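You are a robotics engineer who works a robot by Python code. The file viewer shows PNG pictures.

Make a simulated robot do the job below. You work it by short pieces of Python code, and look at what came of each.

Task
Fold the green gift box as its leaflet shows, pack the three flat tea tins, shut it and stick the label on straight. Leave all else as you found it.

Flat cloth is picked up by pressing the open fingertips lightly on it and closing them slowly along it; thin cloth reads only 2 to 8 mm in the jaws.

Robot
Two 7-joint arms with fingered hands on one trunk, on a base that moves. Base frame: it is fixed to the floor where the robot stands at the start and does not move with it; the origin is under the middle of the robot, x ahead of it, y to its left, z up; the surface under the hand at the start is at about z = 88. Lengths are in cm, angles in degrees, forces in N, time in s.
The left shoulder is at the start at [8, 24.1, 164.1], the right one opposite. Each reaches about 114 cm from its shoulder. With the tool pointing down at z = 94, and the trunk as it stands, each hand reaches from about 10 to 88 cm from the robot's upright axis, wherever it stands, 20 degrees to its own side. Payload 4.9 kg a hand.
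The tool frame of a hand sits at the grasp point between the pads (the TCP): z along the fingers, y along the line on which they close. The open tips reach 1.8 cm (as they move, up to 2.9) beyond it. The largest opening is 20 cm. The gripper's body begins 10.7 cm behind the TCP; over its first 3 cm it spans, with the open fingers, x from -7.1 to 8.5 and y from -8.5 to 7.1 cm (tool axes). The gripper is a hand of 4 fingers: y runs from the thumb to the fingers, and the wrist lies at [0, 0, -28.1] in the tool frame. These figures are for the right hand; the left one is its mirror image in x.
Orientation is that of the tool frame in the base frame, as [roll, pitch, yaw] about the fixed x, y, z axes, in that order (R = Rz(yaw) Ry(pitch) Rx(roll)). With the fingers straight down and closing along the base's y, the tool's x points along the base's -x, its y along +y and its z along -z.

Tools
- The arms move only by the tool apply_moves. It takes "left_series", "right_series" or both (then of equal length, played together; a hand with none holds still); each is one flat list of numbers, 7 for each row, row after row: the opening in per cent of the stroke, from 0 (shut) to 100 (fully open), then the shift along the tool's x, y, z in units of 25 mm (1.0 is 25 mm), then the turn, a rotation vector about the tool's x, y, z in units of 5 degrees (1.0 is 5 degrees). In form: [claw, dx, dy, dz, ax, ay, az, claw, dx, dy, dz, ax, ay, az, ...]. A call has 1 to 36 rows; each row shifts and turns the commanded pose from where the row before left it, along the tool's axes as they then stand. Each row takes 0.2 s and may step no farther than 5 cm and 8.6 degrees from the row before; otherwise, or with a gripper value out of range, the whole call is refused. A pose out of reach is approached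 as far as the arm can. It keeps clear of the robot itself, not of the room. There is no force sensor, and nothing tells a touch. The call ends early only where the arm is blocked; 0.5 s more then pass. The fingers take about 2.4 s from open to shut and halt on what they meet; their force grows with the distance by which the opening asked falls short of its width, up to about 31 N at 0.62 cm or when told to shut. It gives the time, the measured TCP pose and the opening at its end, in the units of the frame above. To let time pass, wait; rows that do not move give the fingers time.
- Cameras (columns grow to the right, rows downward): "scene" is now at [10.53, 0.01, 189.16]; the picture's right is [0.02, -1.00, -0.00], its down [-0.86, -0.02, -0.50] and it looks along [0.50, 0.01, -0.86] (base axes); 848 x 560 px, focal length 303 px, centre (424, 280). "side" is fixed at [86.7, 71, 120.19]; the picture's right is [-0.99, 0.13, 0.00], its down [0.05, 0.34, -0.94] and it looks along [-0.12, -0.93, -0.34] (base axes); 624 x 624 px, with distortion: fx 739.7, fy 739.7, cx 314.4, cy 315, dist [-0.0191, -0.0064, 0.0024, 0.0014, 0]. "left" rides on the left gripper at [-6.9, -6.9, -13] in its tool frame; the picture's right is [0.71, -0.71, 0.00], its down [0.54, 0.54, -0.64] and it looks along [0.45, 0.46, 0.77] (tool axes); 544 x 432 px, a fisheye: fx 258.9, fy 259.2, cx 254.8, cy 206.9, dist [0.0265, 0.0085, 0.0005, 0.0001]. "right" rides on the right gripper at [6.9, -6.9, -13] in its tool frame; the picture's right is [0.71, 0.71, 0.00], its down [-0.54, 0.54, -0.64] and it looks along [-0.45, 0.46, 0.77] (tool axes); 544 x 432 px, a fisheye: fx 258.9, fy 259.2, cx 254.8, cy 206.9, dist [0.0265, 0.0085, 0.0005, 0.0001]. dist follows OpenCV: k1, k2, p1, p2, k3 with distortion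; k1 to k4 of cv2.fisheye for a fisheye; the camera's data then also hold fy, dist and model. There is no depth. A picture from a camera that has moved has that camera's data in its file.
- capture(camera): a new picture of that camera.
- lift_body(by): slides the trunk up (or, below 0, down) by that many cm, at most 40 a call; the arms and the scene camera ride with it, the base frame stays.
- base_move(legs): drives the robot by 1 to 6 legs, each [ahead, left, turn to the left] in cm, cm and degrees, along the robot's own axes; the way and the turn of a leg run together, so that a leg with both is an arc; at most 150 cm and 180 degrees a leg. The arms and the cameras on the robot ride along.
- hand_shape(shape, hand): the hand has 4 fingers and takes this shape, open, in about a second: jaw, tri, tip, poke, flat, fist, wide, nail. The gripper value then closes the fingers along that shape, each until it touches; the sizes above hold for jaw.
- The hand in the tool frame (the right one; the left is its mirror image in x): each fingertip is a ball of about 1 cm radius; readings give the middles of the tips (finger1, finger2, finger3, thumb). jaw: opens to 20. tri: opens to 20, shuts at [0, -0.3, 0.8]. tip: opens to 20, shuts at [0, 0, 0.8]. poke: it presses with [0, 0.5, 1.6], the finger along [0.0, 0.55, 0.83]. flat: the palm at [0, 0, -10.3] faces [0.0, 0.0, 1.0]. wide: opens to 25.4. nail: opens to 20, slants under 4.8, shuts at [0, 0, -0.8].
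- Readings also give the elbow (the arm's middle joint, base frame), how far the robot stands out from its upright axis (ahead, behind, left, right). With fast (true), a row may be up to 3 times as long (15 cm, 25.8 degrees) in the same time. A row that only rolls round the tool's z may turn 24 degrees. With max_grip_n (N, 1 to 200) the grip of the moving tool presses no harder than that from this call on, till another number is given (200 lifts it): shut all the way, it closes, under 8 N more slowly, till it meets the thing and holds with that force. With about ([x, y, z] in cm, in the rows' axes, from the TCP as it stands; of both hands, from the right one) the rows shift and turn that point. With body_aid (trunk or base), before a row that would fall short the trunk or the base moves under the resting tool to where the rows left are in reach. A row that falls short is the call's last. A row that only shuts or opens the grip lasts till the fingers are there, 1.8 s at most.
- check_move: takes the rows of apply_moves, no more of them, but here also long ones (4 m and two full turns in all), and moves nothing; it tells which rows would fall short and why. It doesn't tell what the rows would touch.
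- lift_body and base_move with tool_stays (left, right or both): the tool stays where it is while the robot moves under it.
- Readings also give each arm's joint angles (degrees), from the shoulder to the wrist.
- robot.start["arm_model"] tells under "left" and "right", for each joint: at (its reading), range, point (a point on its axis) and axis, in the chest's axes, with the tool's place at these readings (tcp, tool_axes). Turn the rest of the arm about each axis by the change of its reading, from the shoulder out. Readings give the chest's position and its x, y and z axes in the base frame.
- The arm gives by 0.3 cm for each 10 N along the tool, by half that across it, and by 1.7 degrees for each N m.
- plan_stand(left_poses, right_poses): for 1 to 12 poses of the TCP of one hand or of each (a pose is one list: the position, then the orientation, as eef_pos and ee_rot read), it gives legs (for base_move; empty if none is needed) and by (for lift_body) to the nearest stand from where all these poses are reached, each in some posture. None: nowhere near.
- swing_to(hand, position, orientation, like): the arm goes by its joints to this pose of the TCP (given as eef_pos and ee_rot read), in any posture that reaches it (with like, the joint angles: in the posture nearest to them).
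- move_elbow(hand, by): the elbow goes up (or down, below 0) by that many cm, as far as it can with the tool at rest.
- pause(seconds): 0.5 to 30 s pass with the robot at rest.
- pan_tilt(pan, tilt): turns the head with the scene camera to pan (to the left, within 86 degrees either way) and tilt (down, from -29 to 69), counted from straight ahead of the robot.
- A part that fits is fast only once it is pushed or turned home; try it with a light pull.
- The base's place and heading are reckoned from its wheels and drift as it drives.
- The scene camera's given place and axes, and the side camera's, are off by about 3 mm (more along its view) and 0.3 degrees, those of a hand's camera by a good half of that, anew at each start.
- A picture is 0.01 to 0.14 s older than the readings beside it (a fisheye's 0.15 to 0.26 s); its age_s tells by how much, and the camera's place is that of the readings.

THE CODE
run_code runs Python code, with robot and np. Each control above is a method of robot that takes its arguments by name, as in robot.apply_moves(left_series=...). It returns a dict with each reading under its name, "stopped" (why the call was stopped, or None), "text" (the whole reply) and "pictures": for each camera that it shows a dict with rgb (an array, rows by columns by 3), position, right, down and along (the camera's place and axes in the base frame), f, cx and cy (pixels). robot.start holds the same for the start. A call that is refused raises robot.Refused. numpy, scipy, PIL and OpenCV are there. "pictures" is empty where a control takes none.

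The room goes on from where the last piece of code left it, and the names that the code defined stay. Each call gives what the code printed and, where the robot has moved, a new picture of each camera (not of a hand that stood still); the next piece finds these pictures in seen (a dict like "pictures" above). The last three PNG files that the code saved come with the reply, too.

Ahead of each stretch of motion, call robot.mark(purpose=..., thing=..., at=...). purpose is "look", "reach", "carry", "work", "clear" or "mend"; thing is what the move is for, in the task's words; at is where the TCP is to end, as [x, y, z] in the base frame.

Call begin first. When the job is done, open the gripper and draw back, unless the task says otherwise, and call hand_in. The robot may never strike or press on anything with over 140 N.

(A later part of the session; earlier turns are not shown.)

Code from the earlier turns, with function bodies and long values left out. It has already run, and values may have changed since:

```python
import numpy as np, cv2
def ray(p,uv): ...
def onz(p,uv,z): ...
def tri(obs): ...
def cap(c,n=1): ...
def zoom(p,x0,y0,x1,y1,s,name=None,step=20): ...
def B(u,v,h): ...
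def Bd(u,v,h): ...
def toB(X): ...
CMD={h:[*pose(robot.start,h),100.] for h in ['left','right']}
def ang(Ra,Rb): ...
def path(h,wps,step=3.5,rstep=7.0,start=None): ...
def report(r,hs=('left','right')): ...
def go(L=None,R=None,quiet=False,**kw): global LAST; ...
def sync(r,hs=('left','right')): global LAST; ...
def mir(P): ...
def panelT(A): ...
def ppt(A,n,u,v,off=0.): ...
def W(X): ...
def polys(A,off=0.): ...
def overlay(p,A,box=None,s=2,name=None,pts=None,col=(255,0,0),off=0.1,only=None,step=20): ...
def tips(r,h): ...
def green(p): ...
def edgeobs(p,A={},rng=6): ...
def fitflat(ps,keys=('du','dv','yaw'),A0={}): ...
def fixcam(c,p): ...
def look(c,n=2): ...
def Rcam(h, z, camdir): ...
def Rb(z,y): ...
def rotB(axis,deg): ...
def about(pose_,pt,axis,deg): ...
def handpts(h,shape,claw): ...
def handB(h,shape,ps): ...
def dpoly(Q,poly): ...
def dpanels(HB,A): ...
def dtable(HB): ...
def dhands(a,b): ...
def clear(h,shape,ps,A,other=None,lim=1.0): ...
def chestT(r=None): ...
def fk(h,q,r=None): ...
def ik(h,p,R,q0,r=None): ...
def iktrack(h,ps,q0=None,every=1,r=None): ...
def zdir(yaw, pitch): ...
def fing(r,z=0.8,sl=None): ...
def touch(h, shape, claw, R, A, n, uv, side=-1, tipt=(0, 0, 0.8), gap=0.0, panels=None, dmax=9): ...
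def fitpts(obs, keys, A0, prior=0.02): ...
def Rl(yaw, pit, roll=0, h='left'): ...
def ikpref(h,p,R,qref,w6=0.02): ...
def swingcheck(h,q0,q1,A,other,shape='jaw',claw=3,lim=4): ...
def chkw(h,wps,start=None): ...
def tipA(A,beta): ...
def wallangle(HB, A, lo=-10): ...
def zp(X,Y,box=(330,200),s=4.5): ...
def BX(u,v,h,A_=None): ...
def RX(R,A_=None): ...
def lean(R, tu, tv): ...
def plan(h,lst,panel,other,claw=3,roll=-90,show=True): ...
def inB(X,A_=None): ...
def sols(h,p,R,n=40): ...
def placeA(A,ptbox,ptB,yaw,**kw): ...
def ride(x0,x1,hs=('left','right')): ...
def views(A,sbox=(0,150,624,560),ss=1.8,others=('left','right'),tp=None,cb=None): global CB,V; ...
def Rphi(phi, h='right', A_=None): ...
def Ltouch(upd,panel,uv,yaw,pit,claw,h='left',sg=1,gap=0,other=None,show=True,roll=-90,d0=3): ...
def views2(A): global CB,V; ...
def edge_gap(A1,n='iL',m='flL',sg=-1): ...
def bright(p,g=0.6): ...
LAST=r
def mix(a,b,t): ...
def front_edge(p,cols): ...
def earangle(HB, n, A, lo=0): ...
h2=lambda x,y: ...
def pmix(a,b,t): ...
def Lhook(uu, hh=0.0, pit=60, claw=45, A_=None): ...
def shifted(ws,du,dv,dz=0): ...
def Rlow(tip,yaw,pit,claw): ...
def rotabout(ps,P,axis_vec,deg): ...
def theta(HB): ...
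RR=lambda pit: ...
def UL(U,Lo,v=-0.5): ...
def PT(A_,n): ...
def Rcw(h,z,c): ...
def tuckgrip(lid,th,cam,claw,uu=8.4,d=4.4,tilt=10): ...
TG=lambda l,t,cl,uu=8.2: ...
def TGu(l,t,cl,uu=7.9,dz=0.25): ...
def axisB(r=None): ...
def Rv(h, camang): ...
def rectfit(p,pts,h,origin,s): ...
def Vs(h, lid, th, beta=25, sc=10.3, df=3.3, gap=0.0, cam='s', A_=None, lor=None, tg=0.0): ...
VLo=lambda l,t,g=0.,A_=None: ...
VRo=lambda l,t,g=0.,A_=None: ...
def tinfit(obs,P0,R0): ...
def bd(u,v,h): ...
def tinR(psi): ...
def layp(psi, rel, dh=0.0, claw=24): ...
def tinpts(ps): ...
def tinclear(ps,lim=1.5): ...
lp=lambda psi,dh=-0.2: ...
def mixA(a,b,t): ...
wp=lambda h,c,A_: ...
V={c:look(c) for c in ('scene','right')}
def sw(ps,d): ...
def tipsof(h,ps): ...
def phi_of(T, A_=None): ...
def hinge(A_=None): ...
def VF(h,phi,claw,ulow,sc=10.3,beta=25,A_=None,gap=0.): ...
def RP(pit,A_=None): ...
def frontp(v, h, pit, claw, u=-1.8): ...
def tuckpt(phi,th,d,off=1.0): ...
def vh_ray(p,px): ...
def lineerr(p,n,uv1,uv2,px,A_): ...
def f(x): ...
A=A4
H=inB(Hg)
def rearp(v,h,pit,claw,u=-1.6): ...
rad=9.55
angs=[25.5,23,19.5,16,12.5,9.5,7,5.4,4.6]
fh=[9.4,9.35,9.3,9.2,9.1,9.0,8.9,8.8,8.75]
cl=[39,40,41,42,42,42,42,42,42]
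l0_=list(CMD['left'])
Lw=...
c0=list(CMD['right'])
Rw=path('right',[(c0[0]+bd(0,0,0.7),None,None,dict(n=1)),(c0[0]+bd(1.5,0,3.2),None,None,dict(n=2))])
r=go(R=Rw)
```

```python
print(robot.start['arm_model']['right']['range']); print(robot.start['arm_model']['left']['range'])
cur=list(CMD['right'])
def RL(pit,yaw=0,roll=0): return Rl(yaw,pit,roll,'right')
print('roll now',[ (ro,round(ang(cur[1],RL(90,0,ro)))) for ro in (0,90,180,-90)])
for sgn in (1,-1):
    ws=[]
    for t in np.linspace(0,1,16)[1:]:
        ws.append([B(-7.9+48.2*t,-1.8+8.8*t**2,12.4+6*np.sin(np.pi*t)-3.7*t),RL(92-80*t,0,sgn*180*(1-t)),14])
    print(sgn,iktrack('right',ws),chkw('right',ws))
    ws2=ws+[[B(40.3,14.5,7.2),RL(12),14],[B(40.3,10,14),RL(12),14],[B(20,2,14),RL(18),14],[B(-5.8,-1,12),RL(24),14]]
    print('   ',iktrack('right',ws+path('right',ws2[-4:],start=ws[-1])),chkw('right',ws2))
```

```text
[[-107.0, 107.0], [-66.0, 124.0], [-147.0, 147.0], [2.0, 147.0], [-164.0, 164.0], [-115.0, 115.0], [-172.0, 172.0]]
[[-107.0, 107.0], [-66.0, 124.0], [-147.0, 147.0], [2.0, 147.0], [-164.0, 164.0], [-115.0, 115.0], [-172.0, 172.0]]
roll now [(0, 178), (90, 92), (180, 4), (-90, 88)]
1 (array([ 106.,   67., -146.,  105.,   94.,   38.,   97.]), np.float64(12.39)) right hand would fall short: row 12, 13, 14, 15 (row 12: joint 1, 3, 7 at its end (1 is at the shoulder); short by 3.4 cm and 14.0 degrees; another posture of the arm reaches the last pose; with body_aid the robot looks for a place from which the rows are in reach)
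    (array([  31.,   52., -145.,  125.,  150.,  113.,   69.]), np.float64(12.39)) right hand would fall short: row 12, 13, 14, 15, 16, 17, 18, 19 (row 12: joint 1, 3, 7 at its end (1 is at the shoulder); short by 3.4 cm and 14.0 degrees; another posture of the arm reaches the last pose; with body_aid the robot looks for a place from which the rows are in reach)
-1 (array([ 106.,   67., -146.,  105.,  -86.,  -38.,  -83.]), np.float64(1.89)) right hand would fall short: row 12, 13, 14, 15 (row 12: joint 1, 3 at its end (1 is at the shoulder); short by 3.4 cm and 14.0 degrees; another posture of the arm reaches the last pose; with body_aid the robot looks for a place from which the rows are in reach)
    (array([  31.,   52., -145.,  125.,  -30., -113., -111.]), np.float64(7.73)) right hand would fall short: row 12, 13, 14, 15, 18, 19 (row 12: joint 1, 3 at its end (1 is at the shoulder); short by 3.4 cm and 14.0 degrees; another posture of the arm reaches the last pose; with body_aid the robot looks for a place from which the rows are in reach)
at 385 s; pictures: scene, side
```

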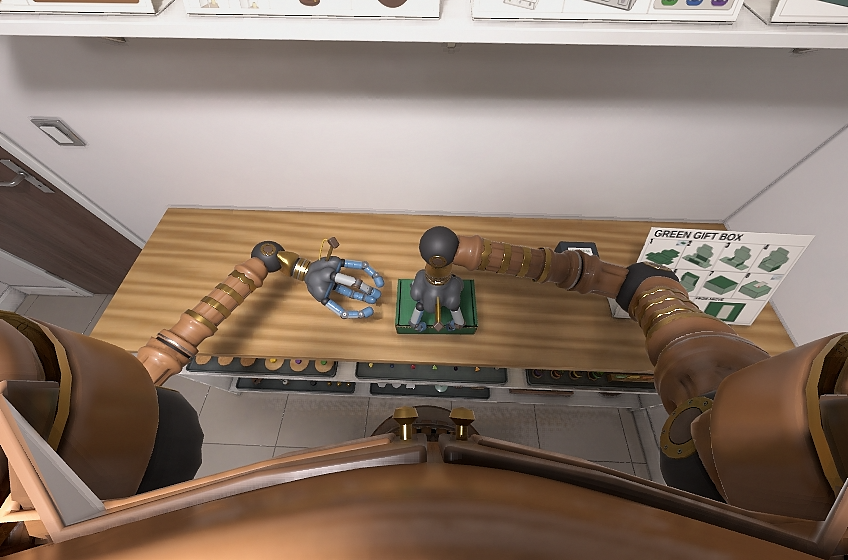

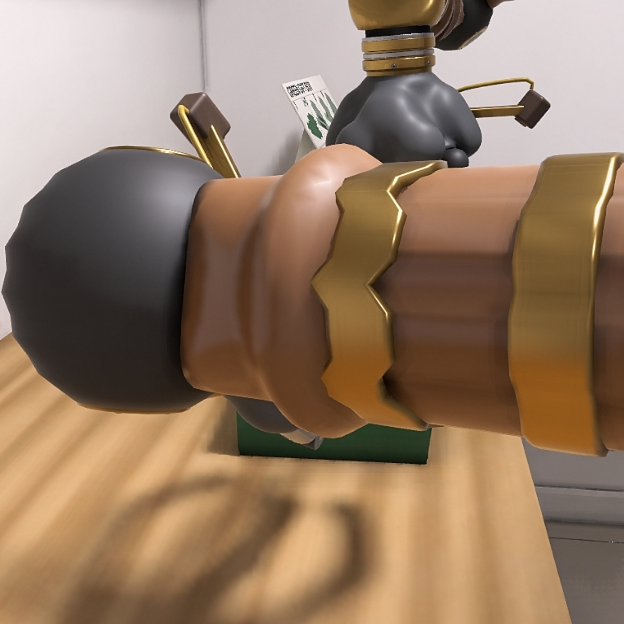

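```python
def sh(ws,du,dv,dz=0): return [[w[0]-Bd(du,dv,dz),w[1],w[2]] for w in ws]
for du,dv in ((0,-15),(0,-22),(8,-18),(8,-24),(14,-24)):
    st=[cur[0]+Bd(du,dv,0),cur[1],42]; P0=toB(st[0]); ws=[]
    for t in np.linspace(0,1,16)[1:]:
        ws.append([B(P0[0]+(40.3-P0[0])*t,P0[1]+(7-P0[1])*t**2,12.4+5*np.sin(np.pi*t)-3.7*t),RL(92-80*t,0,-180*(1-t)),14])
    w2=[[B(40.3,14.5,7.2),RL(12),14],[B(40.3,10,14),RL(12),14],[B(20,2,14),RL(18),14],[B(-5.8,-1,12),RL(24),14],[B(-5.8,-7,13),RL(24),14]]
    a=sh(ws+w2[:1],du,dv); b=sh(ws+w2,du,dv)
    print((du,dv),iktrack('right',a),iktrack('right',sh(ws+path('right',w2[:4],start=ws[-1]),du,dv)),'\n    ',chkw('right',b)[:200])
```

```text
(0, -15) (array([  70.,   70., -142.,   83.,  -64.,  -48.,  -75.]), np.float64(0.0)) (array([  47.,   47., -130.,  116.,  -32.,  -87., -128.]), np.float64(0.0)) 
     every row is in reach
(0, -22) (array([  59.,   71., -143.,   73.,  -59.,  -48.,  -67.]), np.float64(0.0)) (array([  34.,   60., -128.,  109.,  -19.,  -86., -115.]), np.float64(0.0)) 
     every row is in reach
(8, -18) (array([  61.,   69., -142.,   84.,  -53.,  -54.,  -81.]), np.float64(0.0)) (array([  29.,   49., -120.,  107.,  -24.,  -91., -124.]), np.float64(0.0)) 
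     every row is in reach
(8, -24) (array([  51.,   71., -143.,   75.,  -49.,  -53.,  -74.]), np.float64(0.0)) (array([  21.,   60., -122.,  101.,  -13.,  -88., -113.]), np.float64(0.0)) 
     every row is in reach
(14, -24) (array([  47.,   71., -143.,   78.,  -43.,  -58.,  -78.]), np.float64(0.0)) (array([  12.,   59., -118.,   95.,  -10.,  -89., -113.]), np.float64(0.0)) 
     right hand would fall short: row 20 (row 20: the arm would meet the other arm; short by 6.1 cm and 0.0 degrees; another posture of the arm reaches the last pose; with body_aid the robot looks for a pl
at 385 s; pictures: scene, side
```

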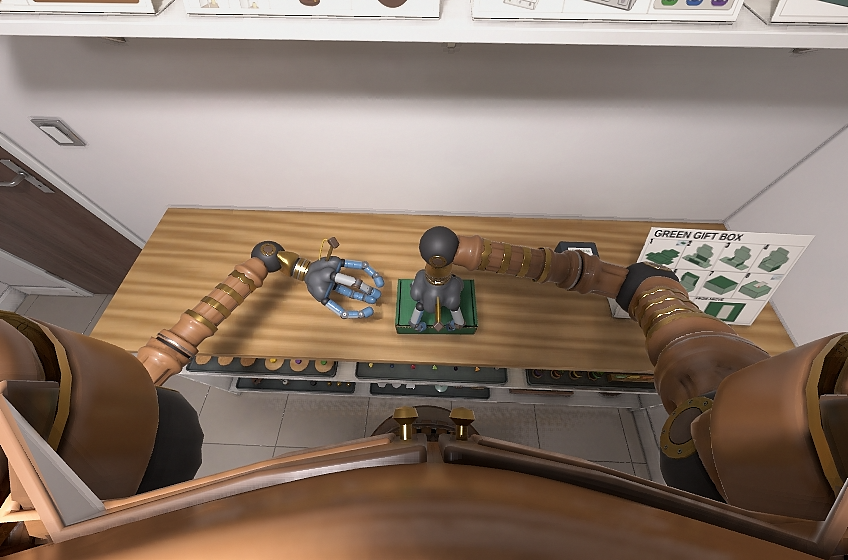

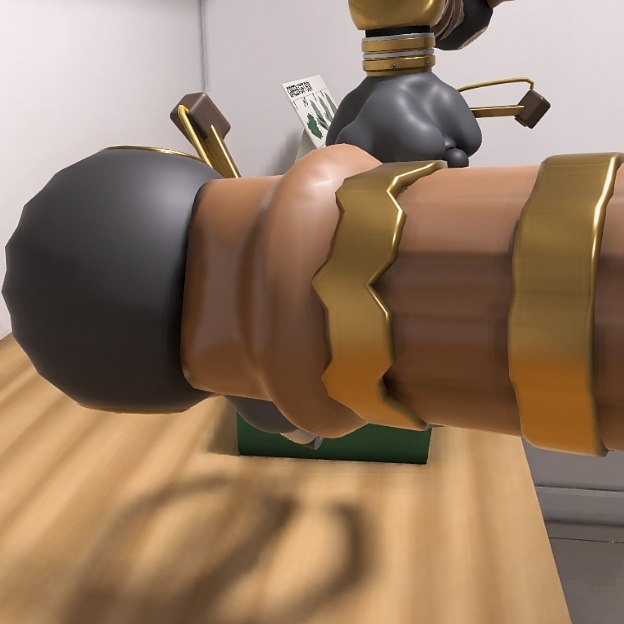

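```python
robot.mark(purpose='reach',thing='label',at=list(map(float,B(40.3,7,8.7))))
r=robot.base_move(legs=[[-18,-4,0]],tool_stays='left'); sync(r); report(r); print(axisB(r))
V={c:look(c) for c in ('side','scene','left','right')}
zoom(V['scene'],500,180,640,290,7,'a.png'); overlay(V['scene'],A,(350,220,510,320),6,'c.png')
```

```text
left tcp [-25.8    1.25  14.98] err [0. 0. 0.] rot err 0.0 gap 5.87 jaw q [55.1, 52.7, -87.9, 64.6, -55.8, 84.6, -113.5]
right tcp [ -3.63 -19.7   12.26] err [0. 0. 0.] rot err 0.0 gap 8.3 jaw q [37.8, 53.6, -103.4, 120.5, 56.2, -98.7, 39.4]
t 389.5 stopped None chest [9.73, 20.94, 152.53]
(array([ -4.80180292, -64.14584459]), -13.3)
at 389 s; pictures: scene, right, side, a.png, c.png
```

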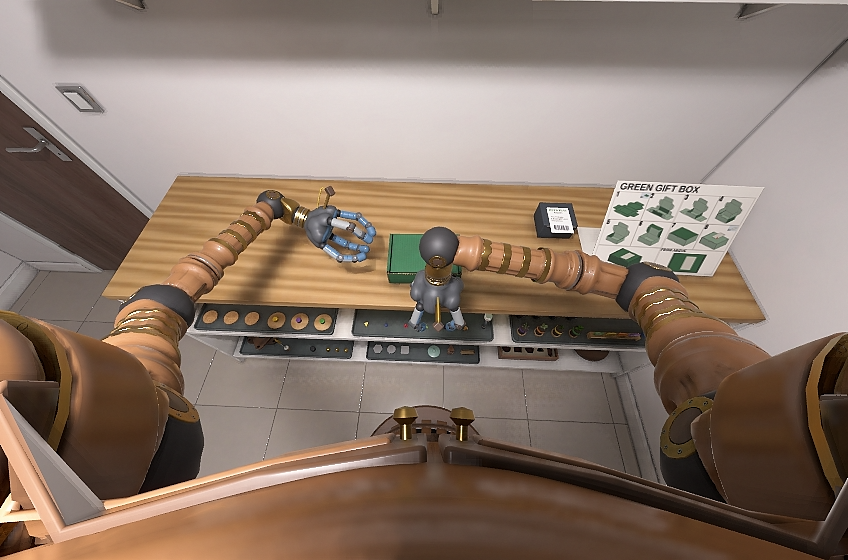

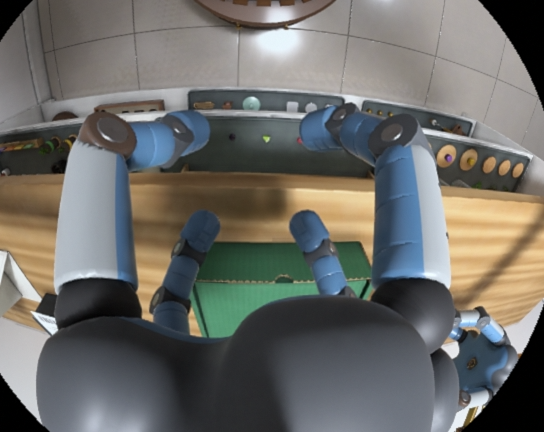

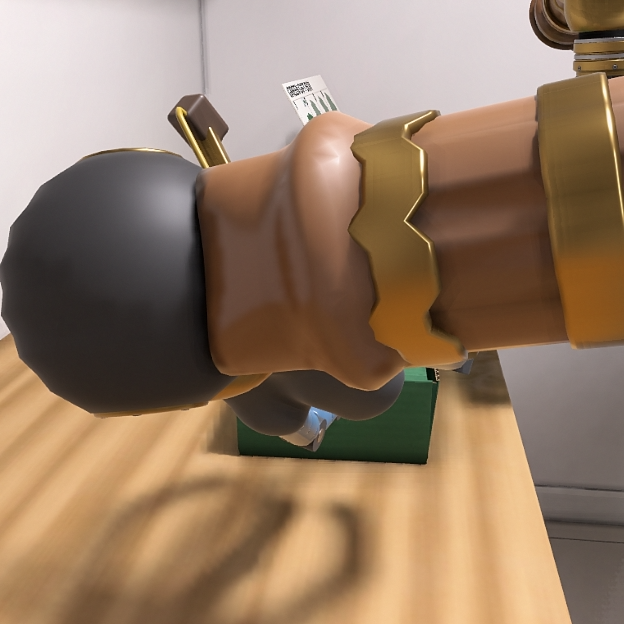

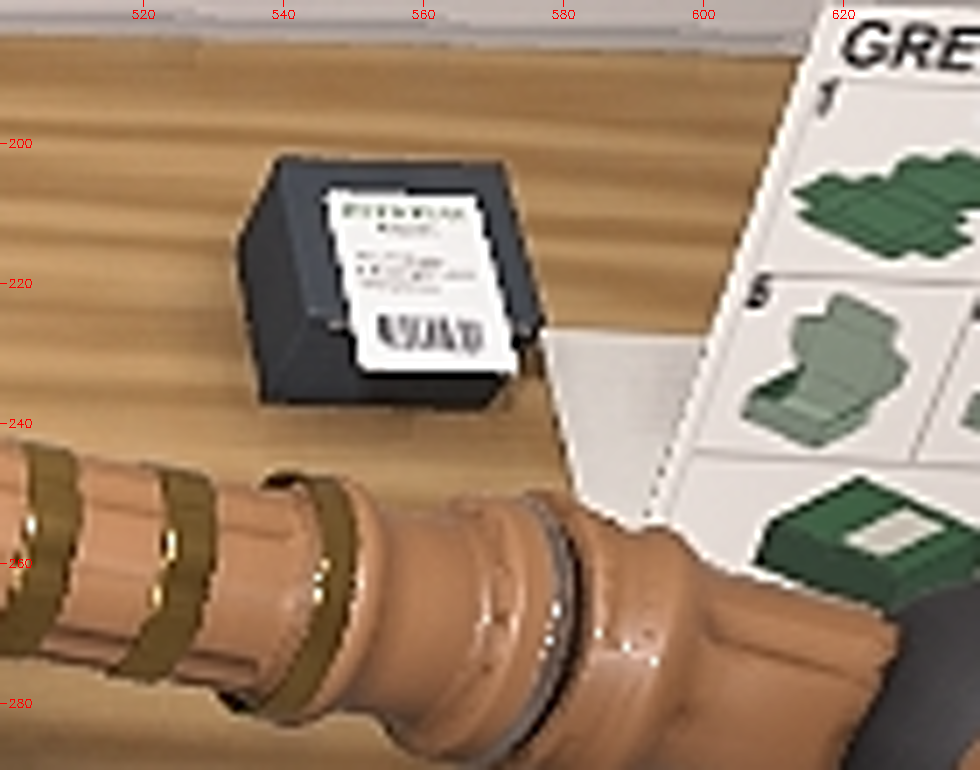

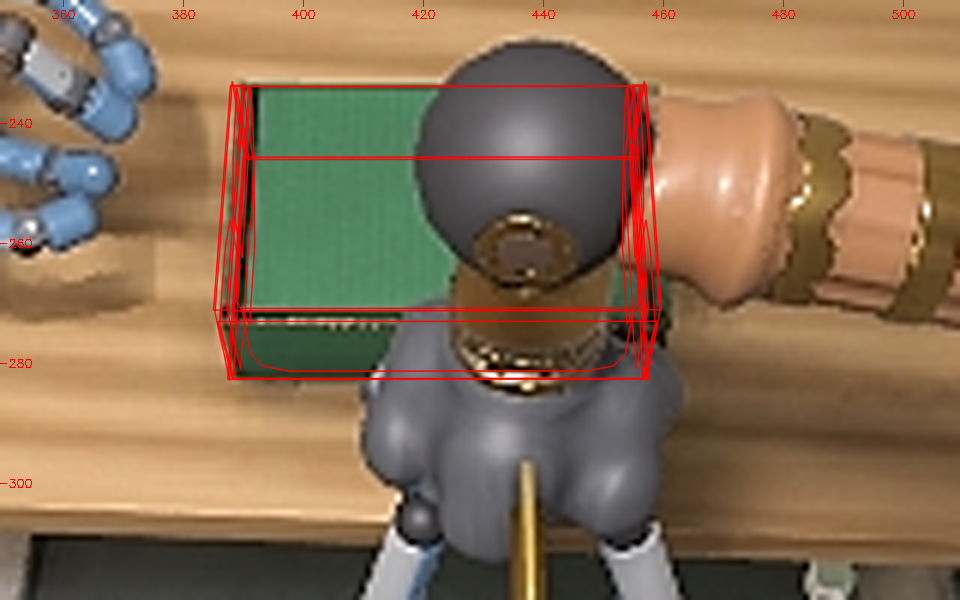

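```python
S=V['scene']; Z3=((500,180),7)
for n,c,h in (('label',[(326,190),(476,195),(520,375),(360,371)],7.05),('top',[(278,157),(503,162),(545,322),(310,315)],7.0),('bottom',[(260,402),(487,408),(235,255)],0)):
    Q=np.array([toB(onz(S,zp(*x,*Z3),88+h)) for x in c]); print(n,Q[:,:2].round(2).tolist())
Sn=fixcam('scene',cap('scene',6))
zoom(Sn,590,170,780,290,6,'a.png')
```

```text
label [[36.38, 25.52], [44.08, 25.41], [43.85, 13.62], [36.06, 13.62]]
top [[34.27, 27.82], [45.99, 27.83], [45.84, 17.06], [34.21, 17.15]]
bottom [[33.95, 17.12], [45.85, 17.1], [34.11, 27.31]]
at 389 s; pictures: a.png
```

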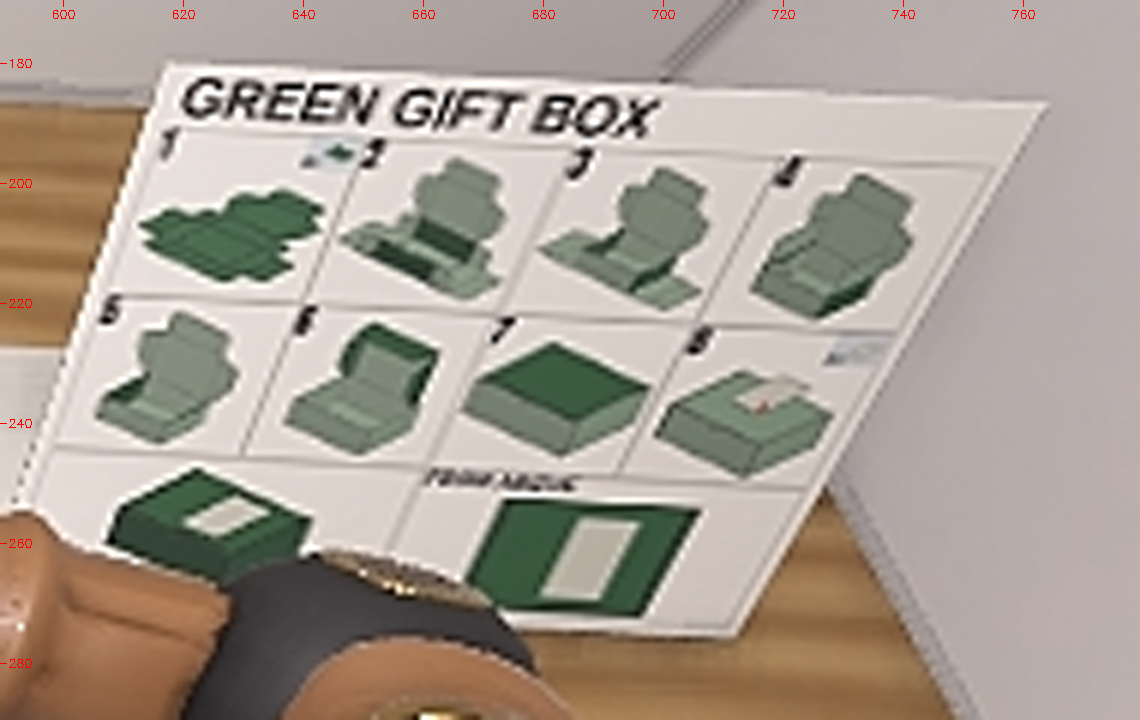

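```python
st=CMD['right']; P0=toB(st[0]); ws=[]
N=24
for i in range(1,N+1):
    s_=i/N; t=s_+0.0; e=3*s_**2-2*s_**3; t=0.6*s_+0.4*e
    ws.append([B(P0[0]+(40.1-P0[0])*t,P0[1]+(7.0-P0[1])*t**2.2,P0[2]+5*np.sin(np.pi*t)+(8.7-P0[2])*t),RL(92-80*t,0,-180*(1-t)),42+(14-42)*t])
Rw=path('right',ws,step=4.5,rstep=8.3); print(len(Rw),chkw('right',Rw[:36]),iktrack('right',Rw))
HBs=[handB('right','jaw',w) for w in Rw]
print('min h',min((P[:,2]-R_).min() for P,R_,_ in HBs).round(1),'max u',max((P[:,0]+R_).max() for P,R_,_ in HBs).round(1),'box',min(min(d for d,_,_ in dpanels(hb,A).values()) for hb in HBs).round(1))
```

```text
38 every row is in reach (array([  70.,   73., -146.,   94.,  -58.,  -57.,  -81.]), np.float64(0.0))
min h 4.5 max u 46.7 box 11.3
at 389 s; pictures: scene, side
```

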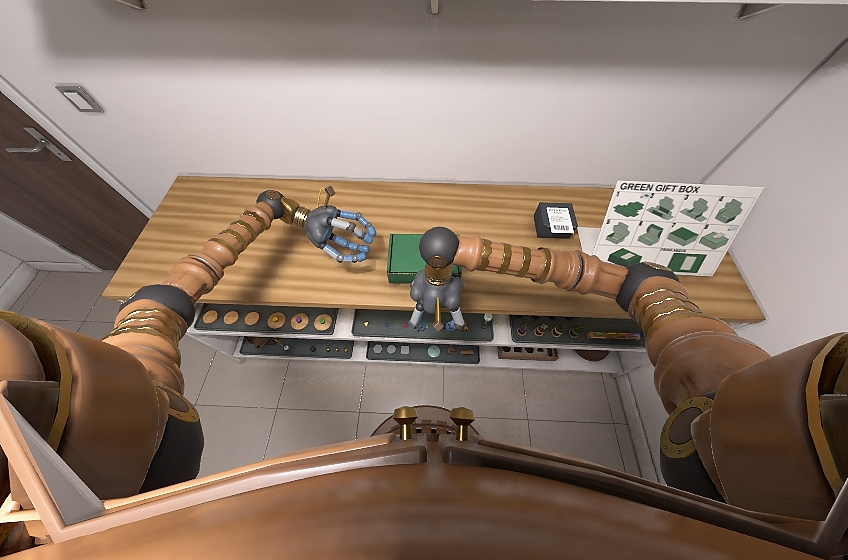

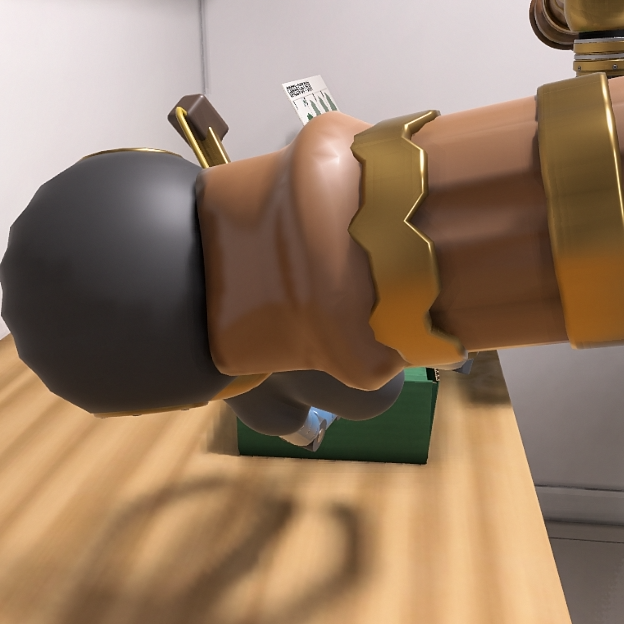

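```python
ws=[]; N=29
for i in range(1,N+1):
    s_=i/N; e=3*s_**2-2*s_**3; t=0.75*s_+0.25*e
    ws.append([B(P0[0]+(40.1-P0[0])*t,P0[1]+(9.0-P0[1])*t**2.0,P0[2]+5*np.sin(np.pi*t)+(8.2-P0[2])*t),RL(92-80*t,0,-180*(1-t)),42+(16-42)*t])
Rw=path('right',ws,step=4.8,rstep=8.5); c=chkw('right',Rw); print(len(Rw),c)
if c.startswith('every') and len(Rw)<=36:
    r=go(R=Rw); V={c:look(c) for c in ('side','scene','left','right')}
    LBL=np.array([B(36.38,25.52,7.05),B(44.08,25.41,7.05),B(43.85,13.62,7.05),B(36.06,13.62,7.05)])
    overlay(V['right'],None,None,2,'a.png',LBL,step=50); overlay(V['scene'],A,(350,220,510,320),6,'c.png')
```

```text
29 every row is in reach
right tcp [40.17  8.91  8.35] err [ 0.07 -0.09  0.15] rot err 0.1 gap 3.17 jaw q [76.4, 66.4, -138.5, 92.3, -62.7, -47.1, -87.3]
t 396.5 stopped None chest [9.65, 20.66, 152.56]
at 397 s; pictures: scene, right, side, a.png, c.png
```

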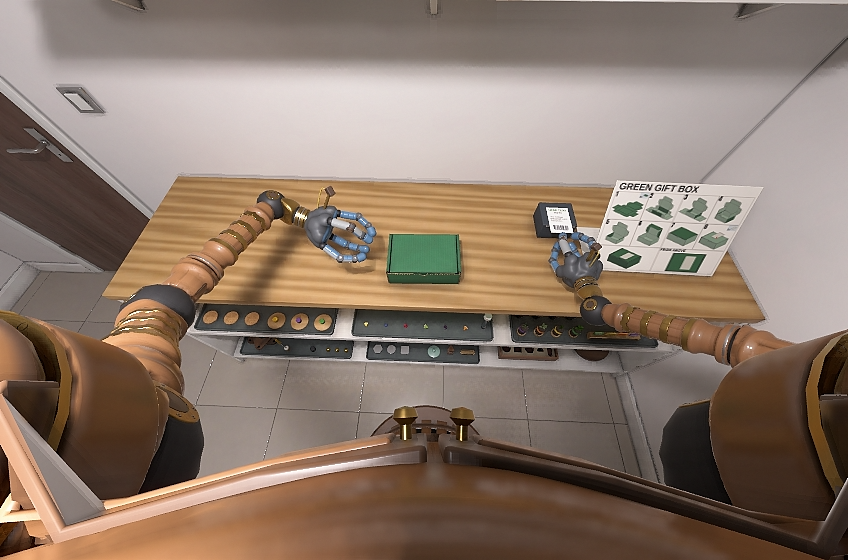

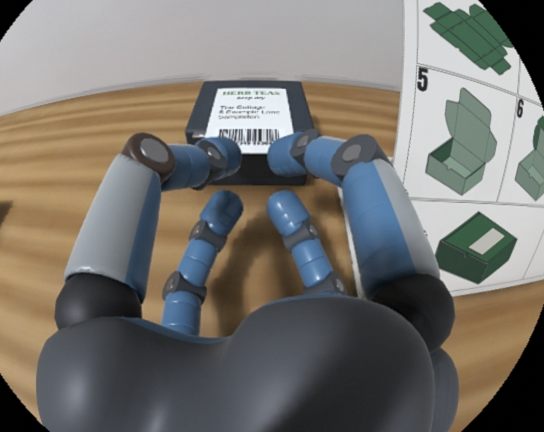

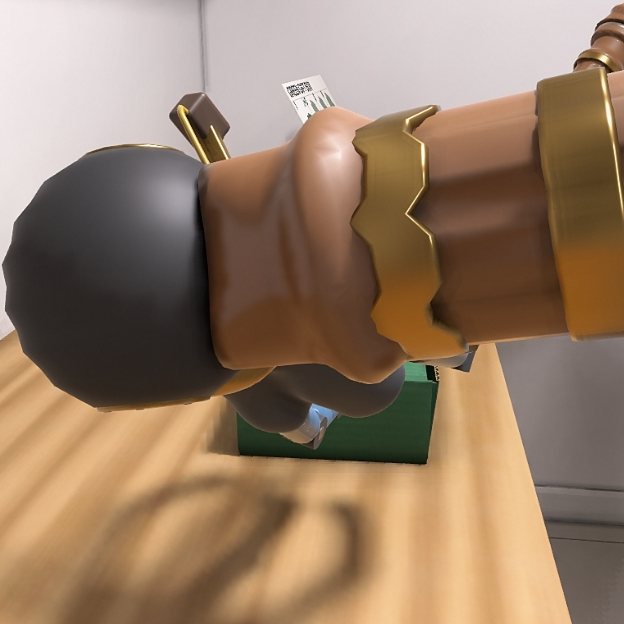

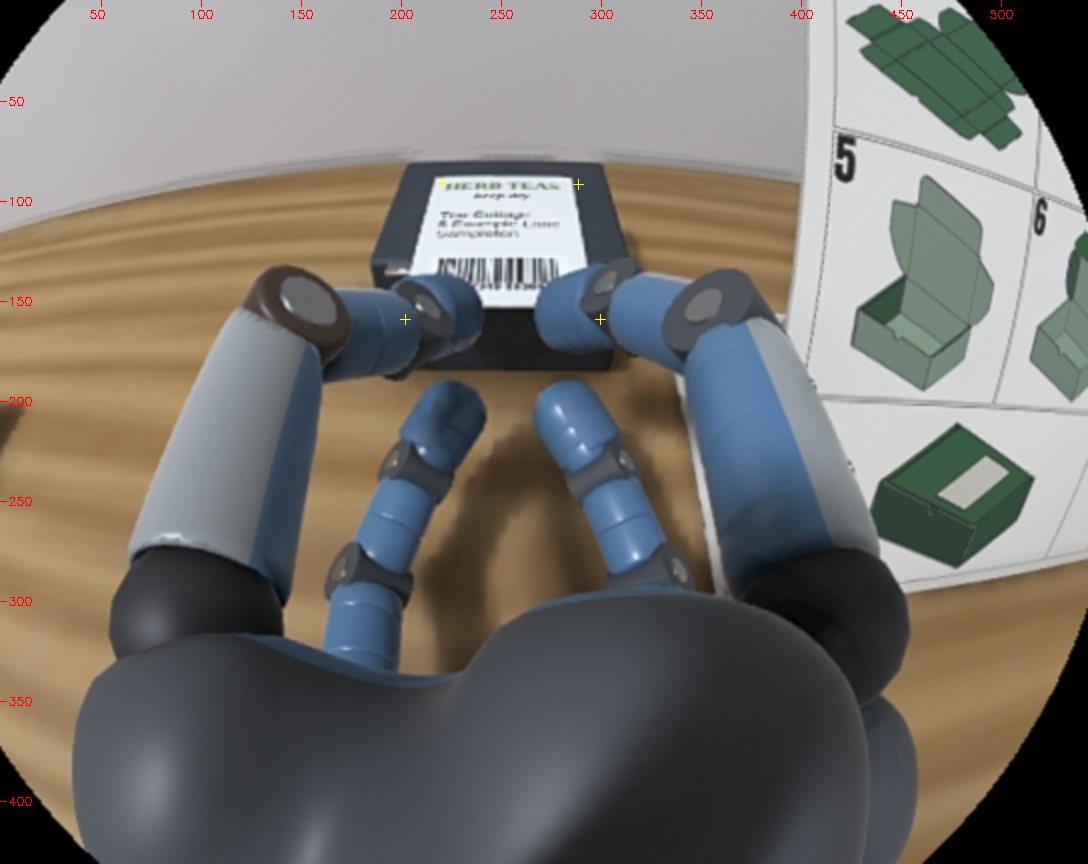

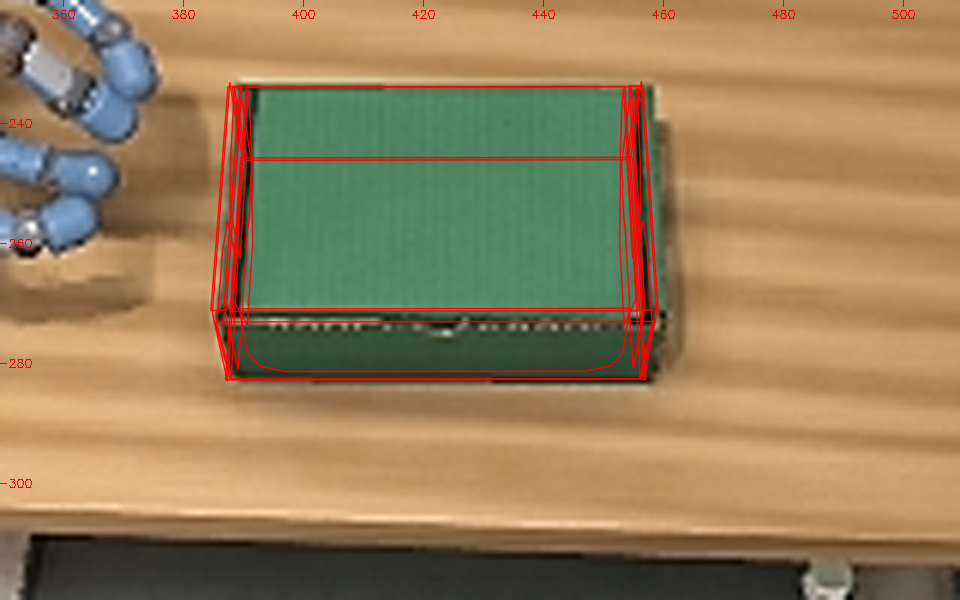

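```python
print('elbow',toB(np.array(LAST['right_elbow'])).round(1))
S,Rp=V['scene'],V['right']
Sn=fixcam('scene',cap('scene',8)); zoom(Sn,525,195,585,245,16,'a.png',10); zoom(Sn,650,240,720,285,16,'b.png',10); zoom(Rp,175,70,330,195,7,'c.png',10)
for n,a,b in (('far L',(326,190),(436,177)),('far R',(476,195),(572,178)),('top far L',(278,157),(409,162)),('top far R',(503,162),(601,163)),('bottom R',(487,408),(612,368))):
    X,e=tri([(S,zp(*a,*Z3)),(Rp,h2(*b))]); print(n,toB(X).round(2),np.round(e,1))
for h in (7.0,7.3,7.6): print(h,toB(onz(Rp,h2(510,307),88+h)).round(2),toB(onz(S,zp(440,373,*Z3),88+h)).round(2))
print(toB(onz(Rp,h2(510,369),88)).round(2))
```

```text
elbow [ 56.9 -43.1  44. ]
far L [36.2  24.87  7.71] [0.1 0.3]
far R [43.73 24.64  7.79] [0.3 0.7]
top far L [34.24 27.35  7.54] [0.1 0.3]
top far R [45.7  27.15  7.64] [0.2 0.5]
bottom R [45.64 16.6   0.8 ] [0.4 1.1]
7.0 [40.3 14.3  7. ] [40.17 13.66  7.  ]
7.3 [40.3  13.94  7.3 ] [40.   13.41  7.3 ]
7.6 [40.3  13.59  7.6 ] [39.84 13.17  7.6 ]
[40.3  17.38  0.  ]
at 397 s; pictures: a.png, b.png, c.png
```

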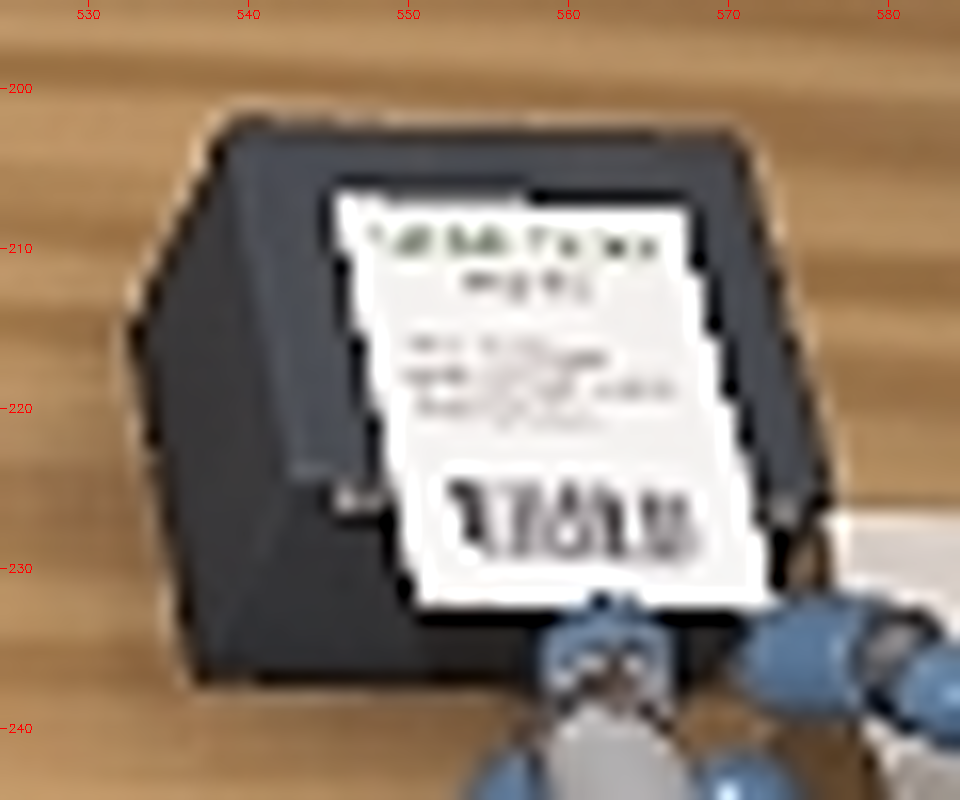

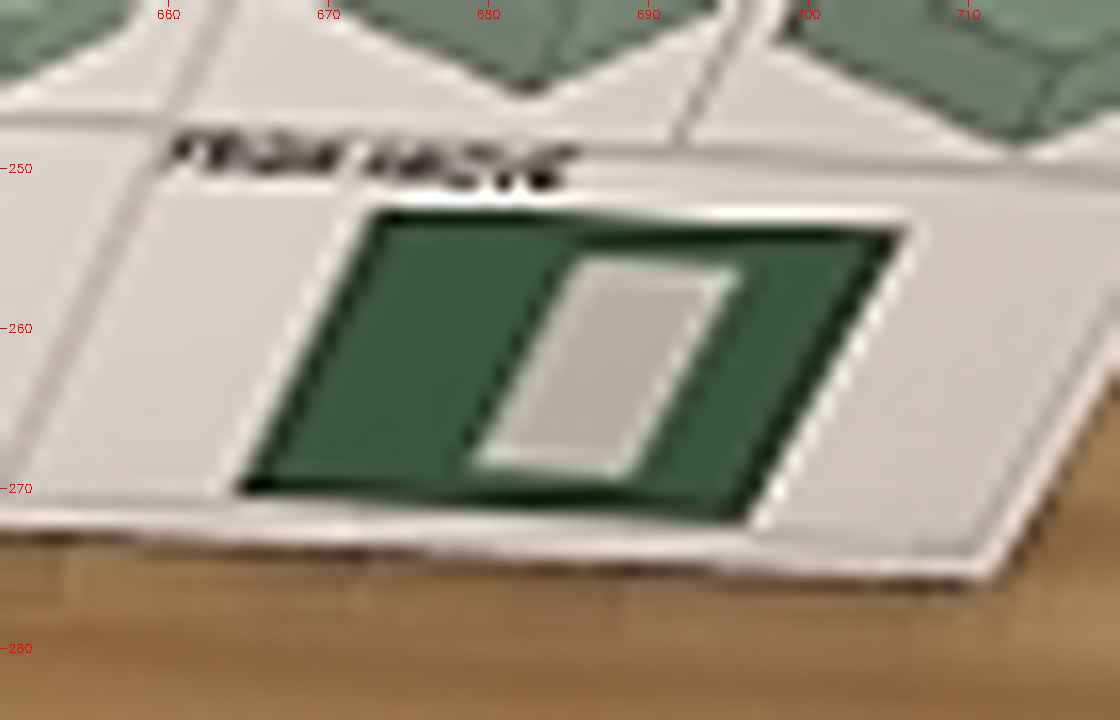

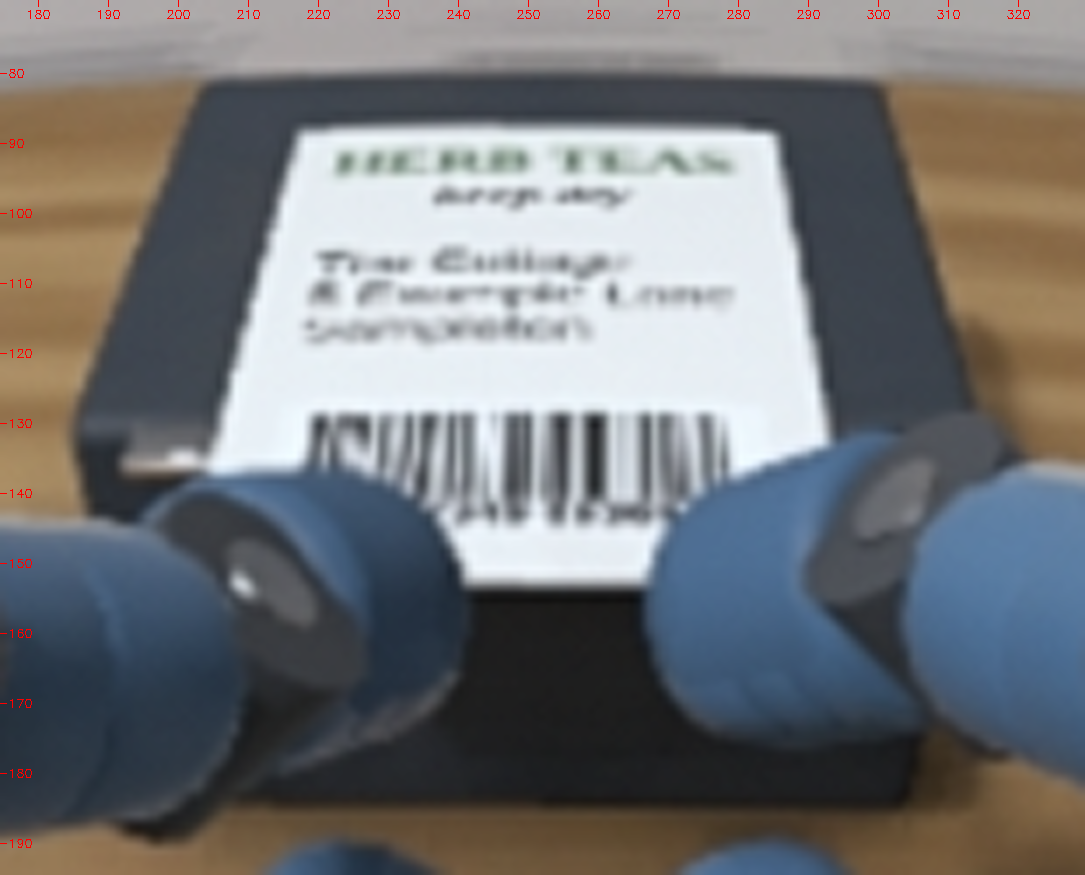

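```python
Hm=cv2.getPerspectiveTransform(np.float32([(370,207),(910,227),(748,524),(234,497)]),np.float32([(-11.97,7.85),(11.97,7.85),(11.97,-7.85),(-11.97,-7.85)]))
Q=cv2.perspectiveTransform(np.float32([[(577,258),(742,266),(632,478),(472,468)]]),Hm)[0]; print(Q.round(2),Q.mean(0).round(2))
Z4=((175,70),7)
def onv(p,px,v):
    o=toB(p['position']); e=toB(p['position']+ray(p,px))-o; return o+e*(v-o[1])/e[1]
print('bottom',toB(onz(Rp,zp(550,806,*Z4),88)).round(2),toB(onz(Rp,zp(905,804,*Z4),88)).round(2))
print('top front left',onv(Rp,zp(78,425,*Z4),17.38).round(2))
for h in (7.0,7.15,7.3):
    print(h,[toB(onz(Rp,zp(*x,*Z4),88+h)).round(2)[:2].tolist() for x in [(298,131),(777,133),(550,587),(212,465),(832,440),(125,470)]])
```

```text
[[-1.69  5.65]
 [ 5.68  5.57]
 [ 5.74 -5.71]
 [-1.67 -5.6 ]] [ 2.02 -0.02]
bottom [40.09 17.36  0.  ] [45.67 17.45  0.  ]
top front left [34.01 17.38  7.3 ]
7.0 [[35.85, 26.38], [43.82, 26.26], [40.14, 14.31], [35.84, 16.8], [43.74, 17.32], [34.7, 16.75]]
7.15 [[35.9, 26.07], [43.78, 25.95], [40.14, 14.14], [35.88, 16.59], [43.7, 17.11], [34.77, 16.55]]
7.3 [[35.95, 25.76], [43.74, 25.64], [40.14, 13.96], [35.93, 16.39], [43.66, 16.9], [34.83, 16.35]]
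at 397 s; pictures: none, as the robot has not moved
```

```python
Rg=RL(12,0.4); g=[B(39.77,14.92,7.22),Rg,16]
Rw=path('right',[(B(39.85,11.8,7.55),Rg,16,dict(n=2)),(B(39.77,14.0,7.3),Rg,16,dict(n=1)),(*g,dict(n=1)),(g[0],Rg,0,dict(n=1))])
print(chkw('right',Rw))
robot.mark(purpose='reach',thing='label',at=list(map(float,g[0])))
r=go(R=Rw,max_grip_n=200); print(r['right_fingertips'],toB(tips(r,'right')).round(2))
V={c:look(c) for c in ('scene','right')}; zoom(V['right'],150,40,360,250,5,'a.png',10); zoom(V['scene'],525,195,605,265,12,'b.png',10)
```

```text
every row is in reach
right tcp [39.81 14.73  7.32] err [ 0.04 -0.19  0.1 ] rot err 0.2 gap 1.09 jaw q [74.2, 59.7, -128.8, 83.7, -64.4, -38.6, -89.7]
t 398.9 stopped None chest [9.69, 20.66, 152.52]
[[1.81, -0.1, 0.85], [0.15, 1.15, 1.06], [-1.14, -0.05, 0.82], [0.0, -1.91, 0.91]] [[41.03 15.84  8.47]
 [40.74 15.62  6.41]
 [38.98 15.37  6.4 ]
 [38.47 15.9   8.45]]
at 399 s; pictures: scene, right, side, a.png, b.png
```

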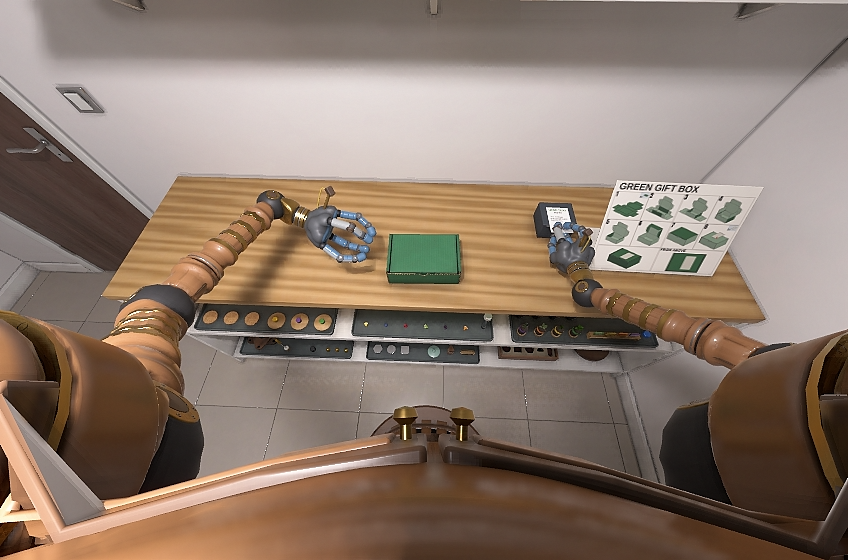

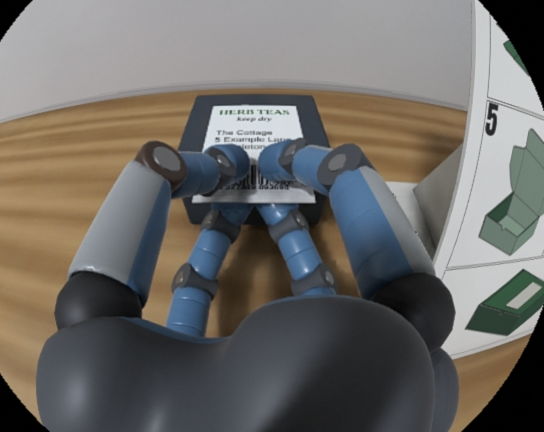

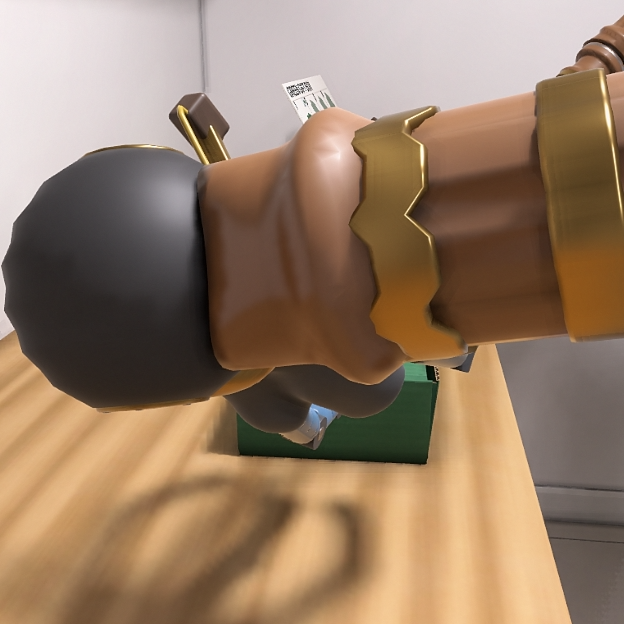

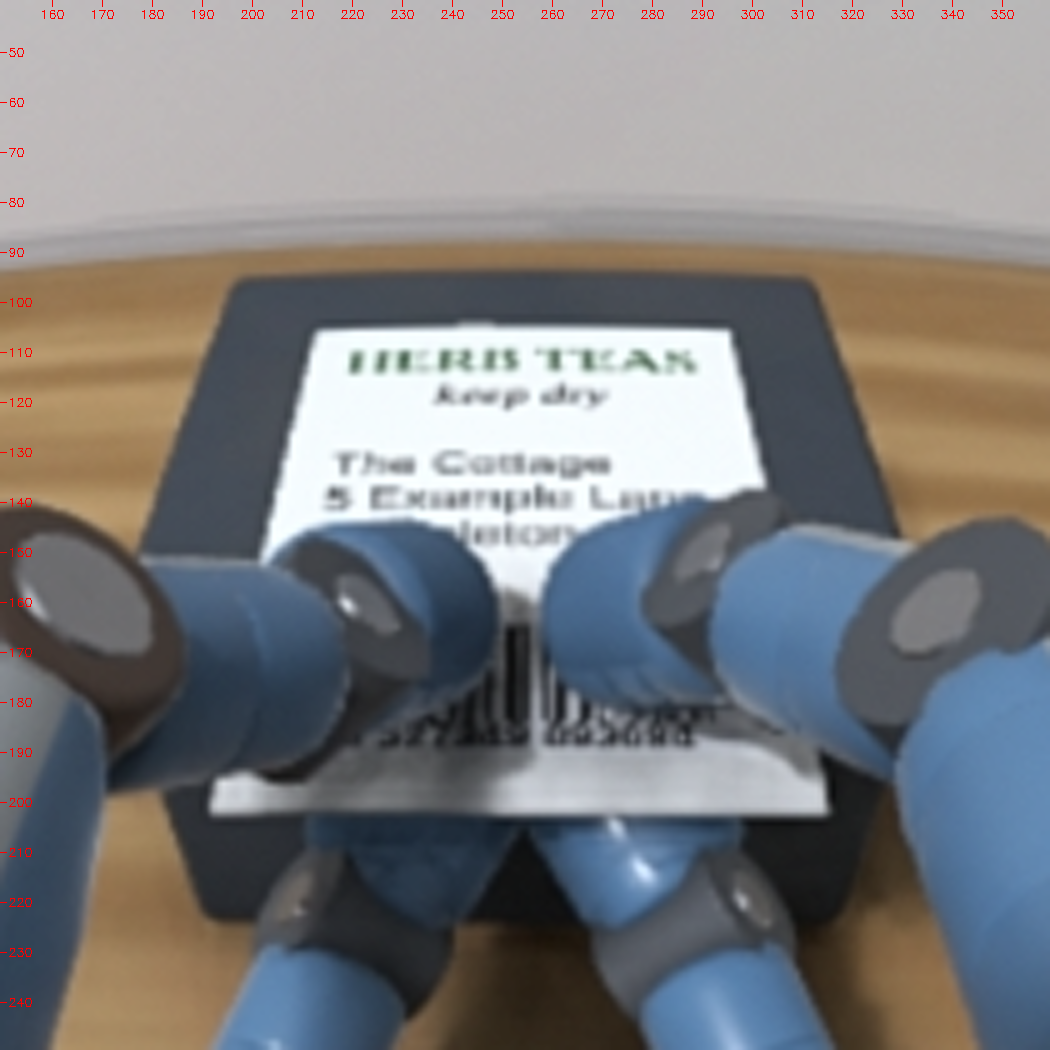

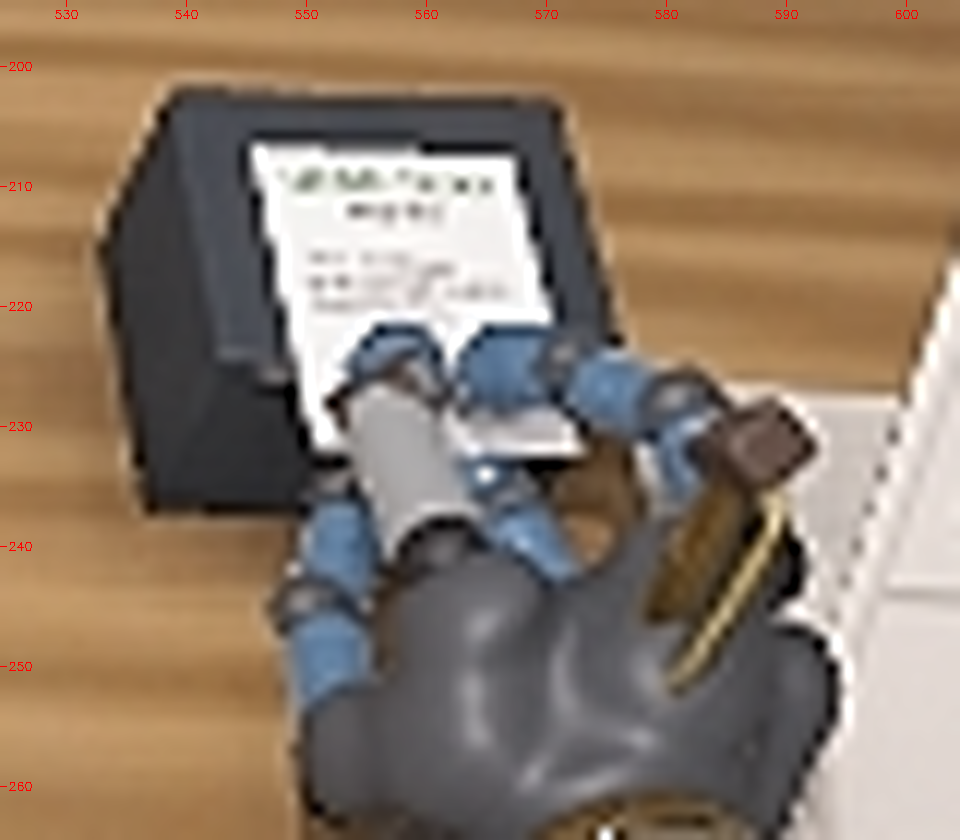

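```python
Z5=((150,40),5); Rq=V['right']
X,e=tri([(Rp,zp(550,587,*Z4)),(Rq,zp(535,815,*Z5))]); print('near edge',toB(X).round(2),e)
print([toB(onz(Rq,zp(*x,*Z5),88+7.5)).round(2)[:2].tolist() for x in [(316,331),(731,331),(831,815),(209,814)]])
c0=list(CMD['right'])
Rw=[[c0[0]+Bd(0,dv,dh),c0[1],0] for dv,dh in ((0,0.25),(0,0.6),(0.03,1.1),(0.1,1.7),(0.15,2.4),(0.0,3.2))]
robot.mark(purpose='carry',thing='label',at=list(map(float,BX(2,-5,12))))
r=go(R=Rw); print(r['right_fingertips'],toB(tips(r,'right')).round(2))
V={c:look(c) for c in ('scene','right')}; zoom(V['right'],150,40,360,250,5,'a.png',10); zoom(V['scene'],525,195,605,265,12,'b.png',10)
```

```text
near edge [40.04 13.71  7.5 ] [1.3201815541073152, 1.750463285840656]
[[36.07, 25.09], [43.64, 25.01], [43.51, 13.68], [36.0, 13.75]]
right tcp [39.81 14.5  10.55] err [ 0.04 -0.42  0.13] rot err 0.3 gap 1.09 jaw q [75.5, 62.6, -128.5, 88.9, -59.4, -38.8, -94.1]
t 400.6 stopped None chest [9.41, 20.77, 152.62]
[[1.0, -0.12, 0.4], [0.02, 0.83, 0.75], [-0.86, -0.15, 0.78], [-0.01, -1.07, 0.41]] [[40.44 15.05 11.24]
 [40.42 15.11  9.83]
 [39.1  15.17  9.89]
 [39.05 15.07 11.2 ]]
at 401 s; pictures: scene, right, side, a.png, b.png
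```

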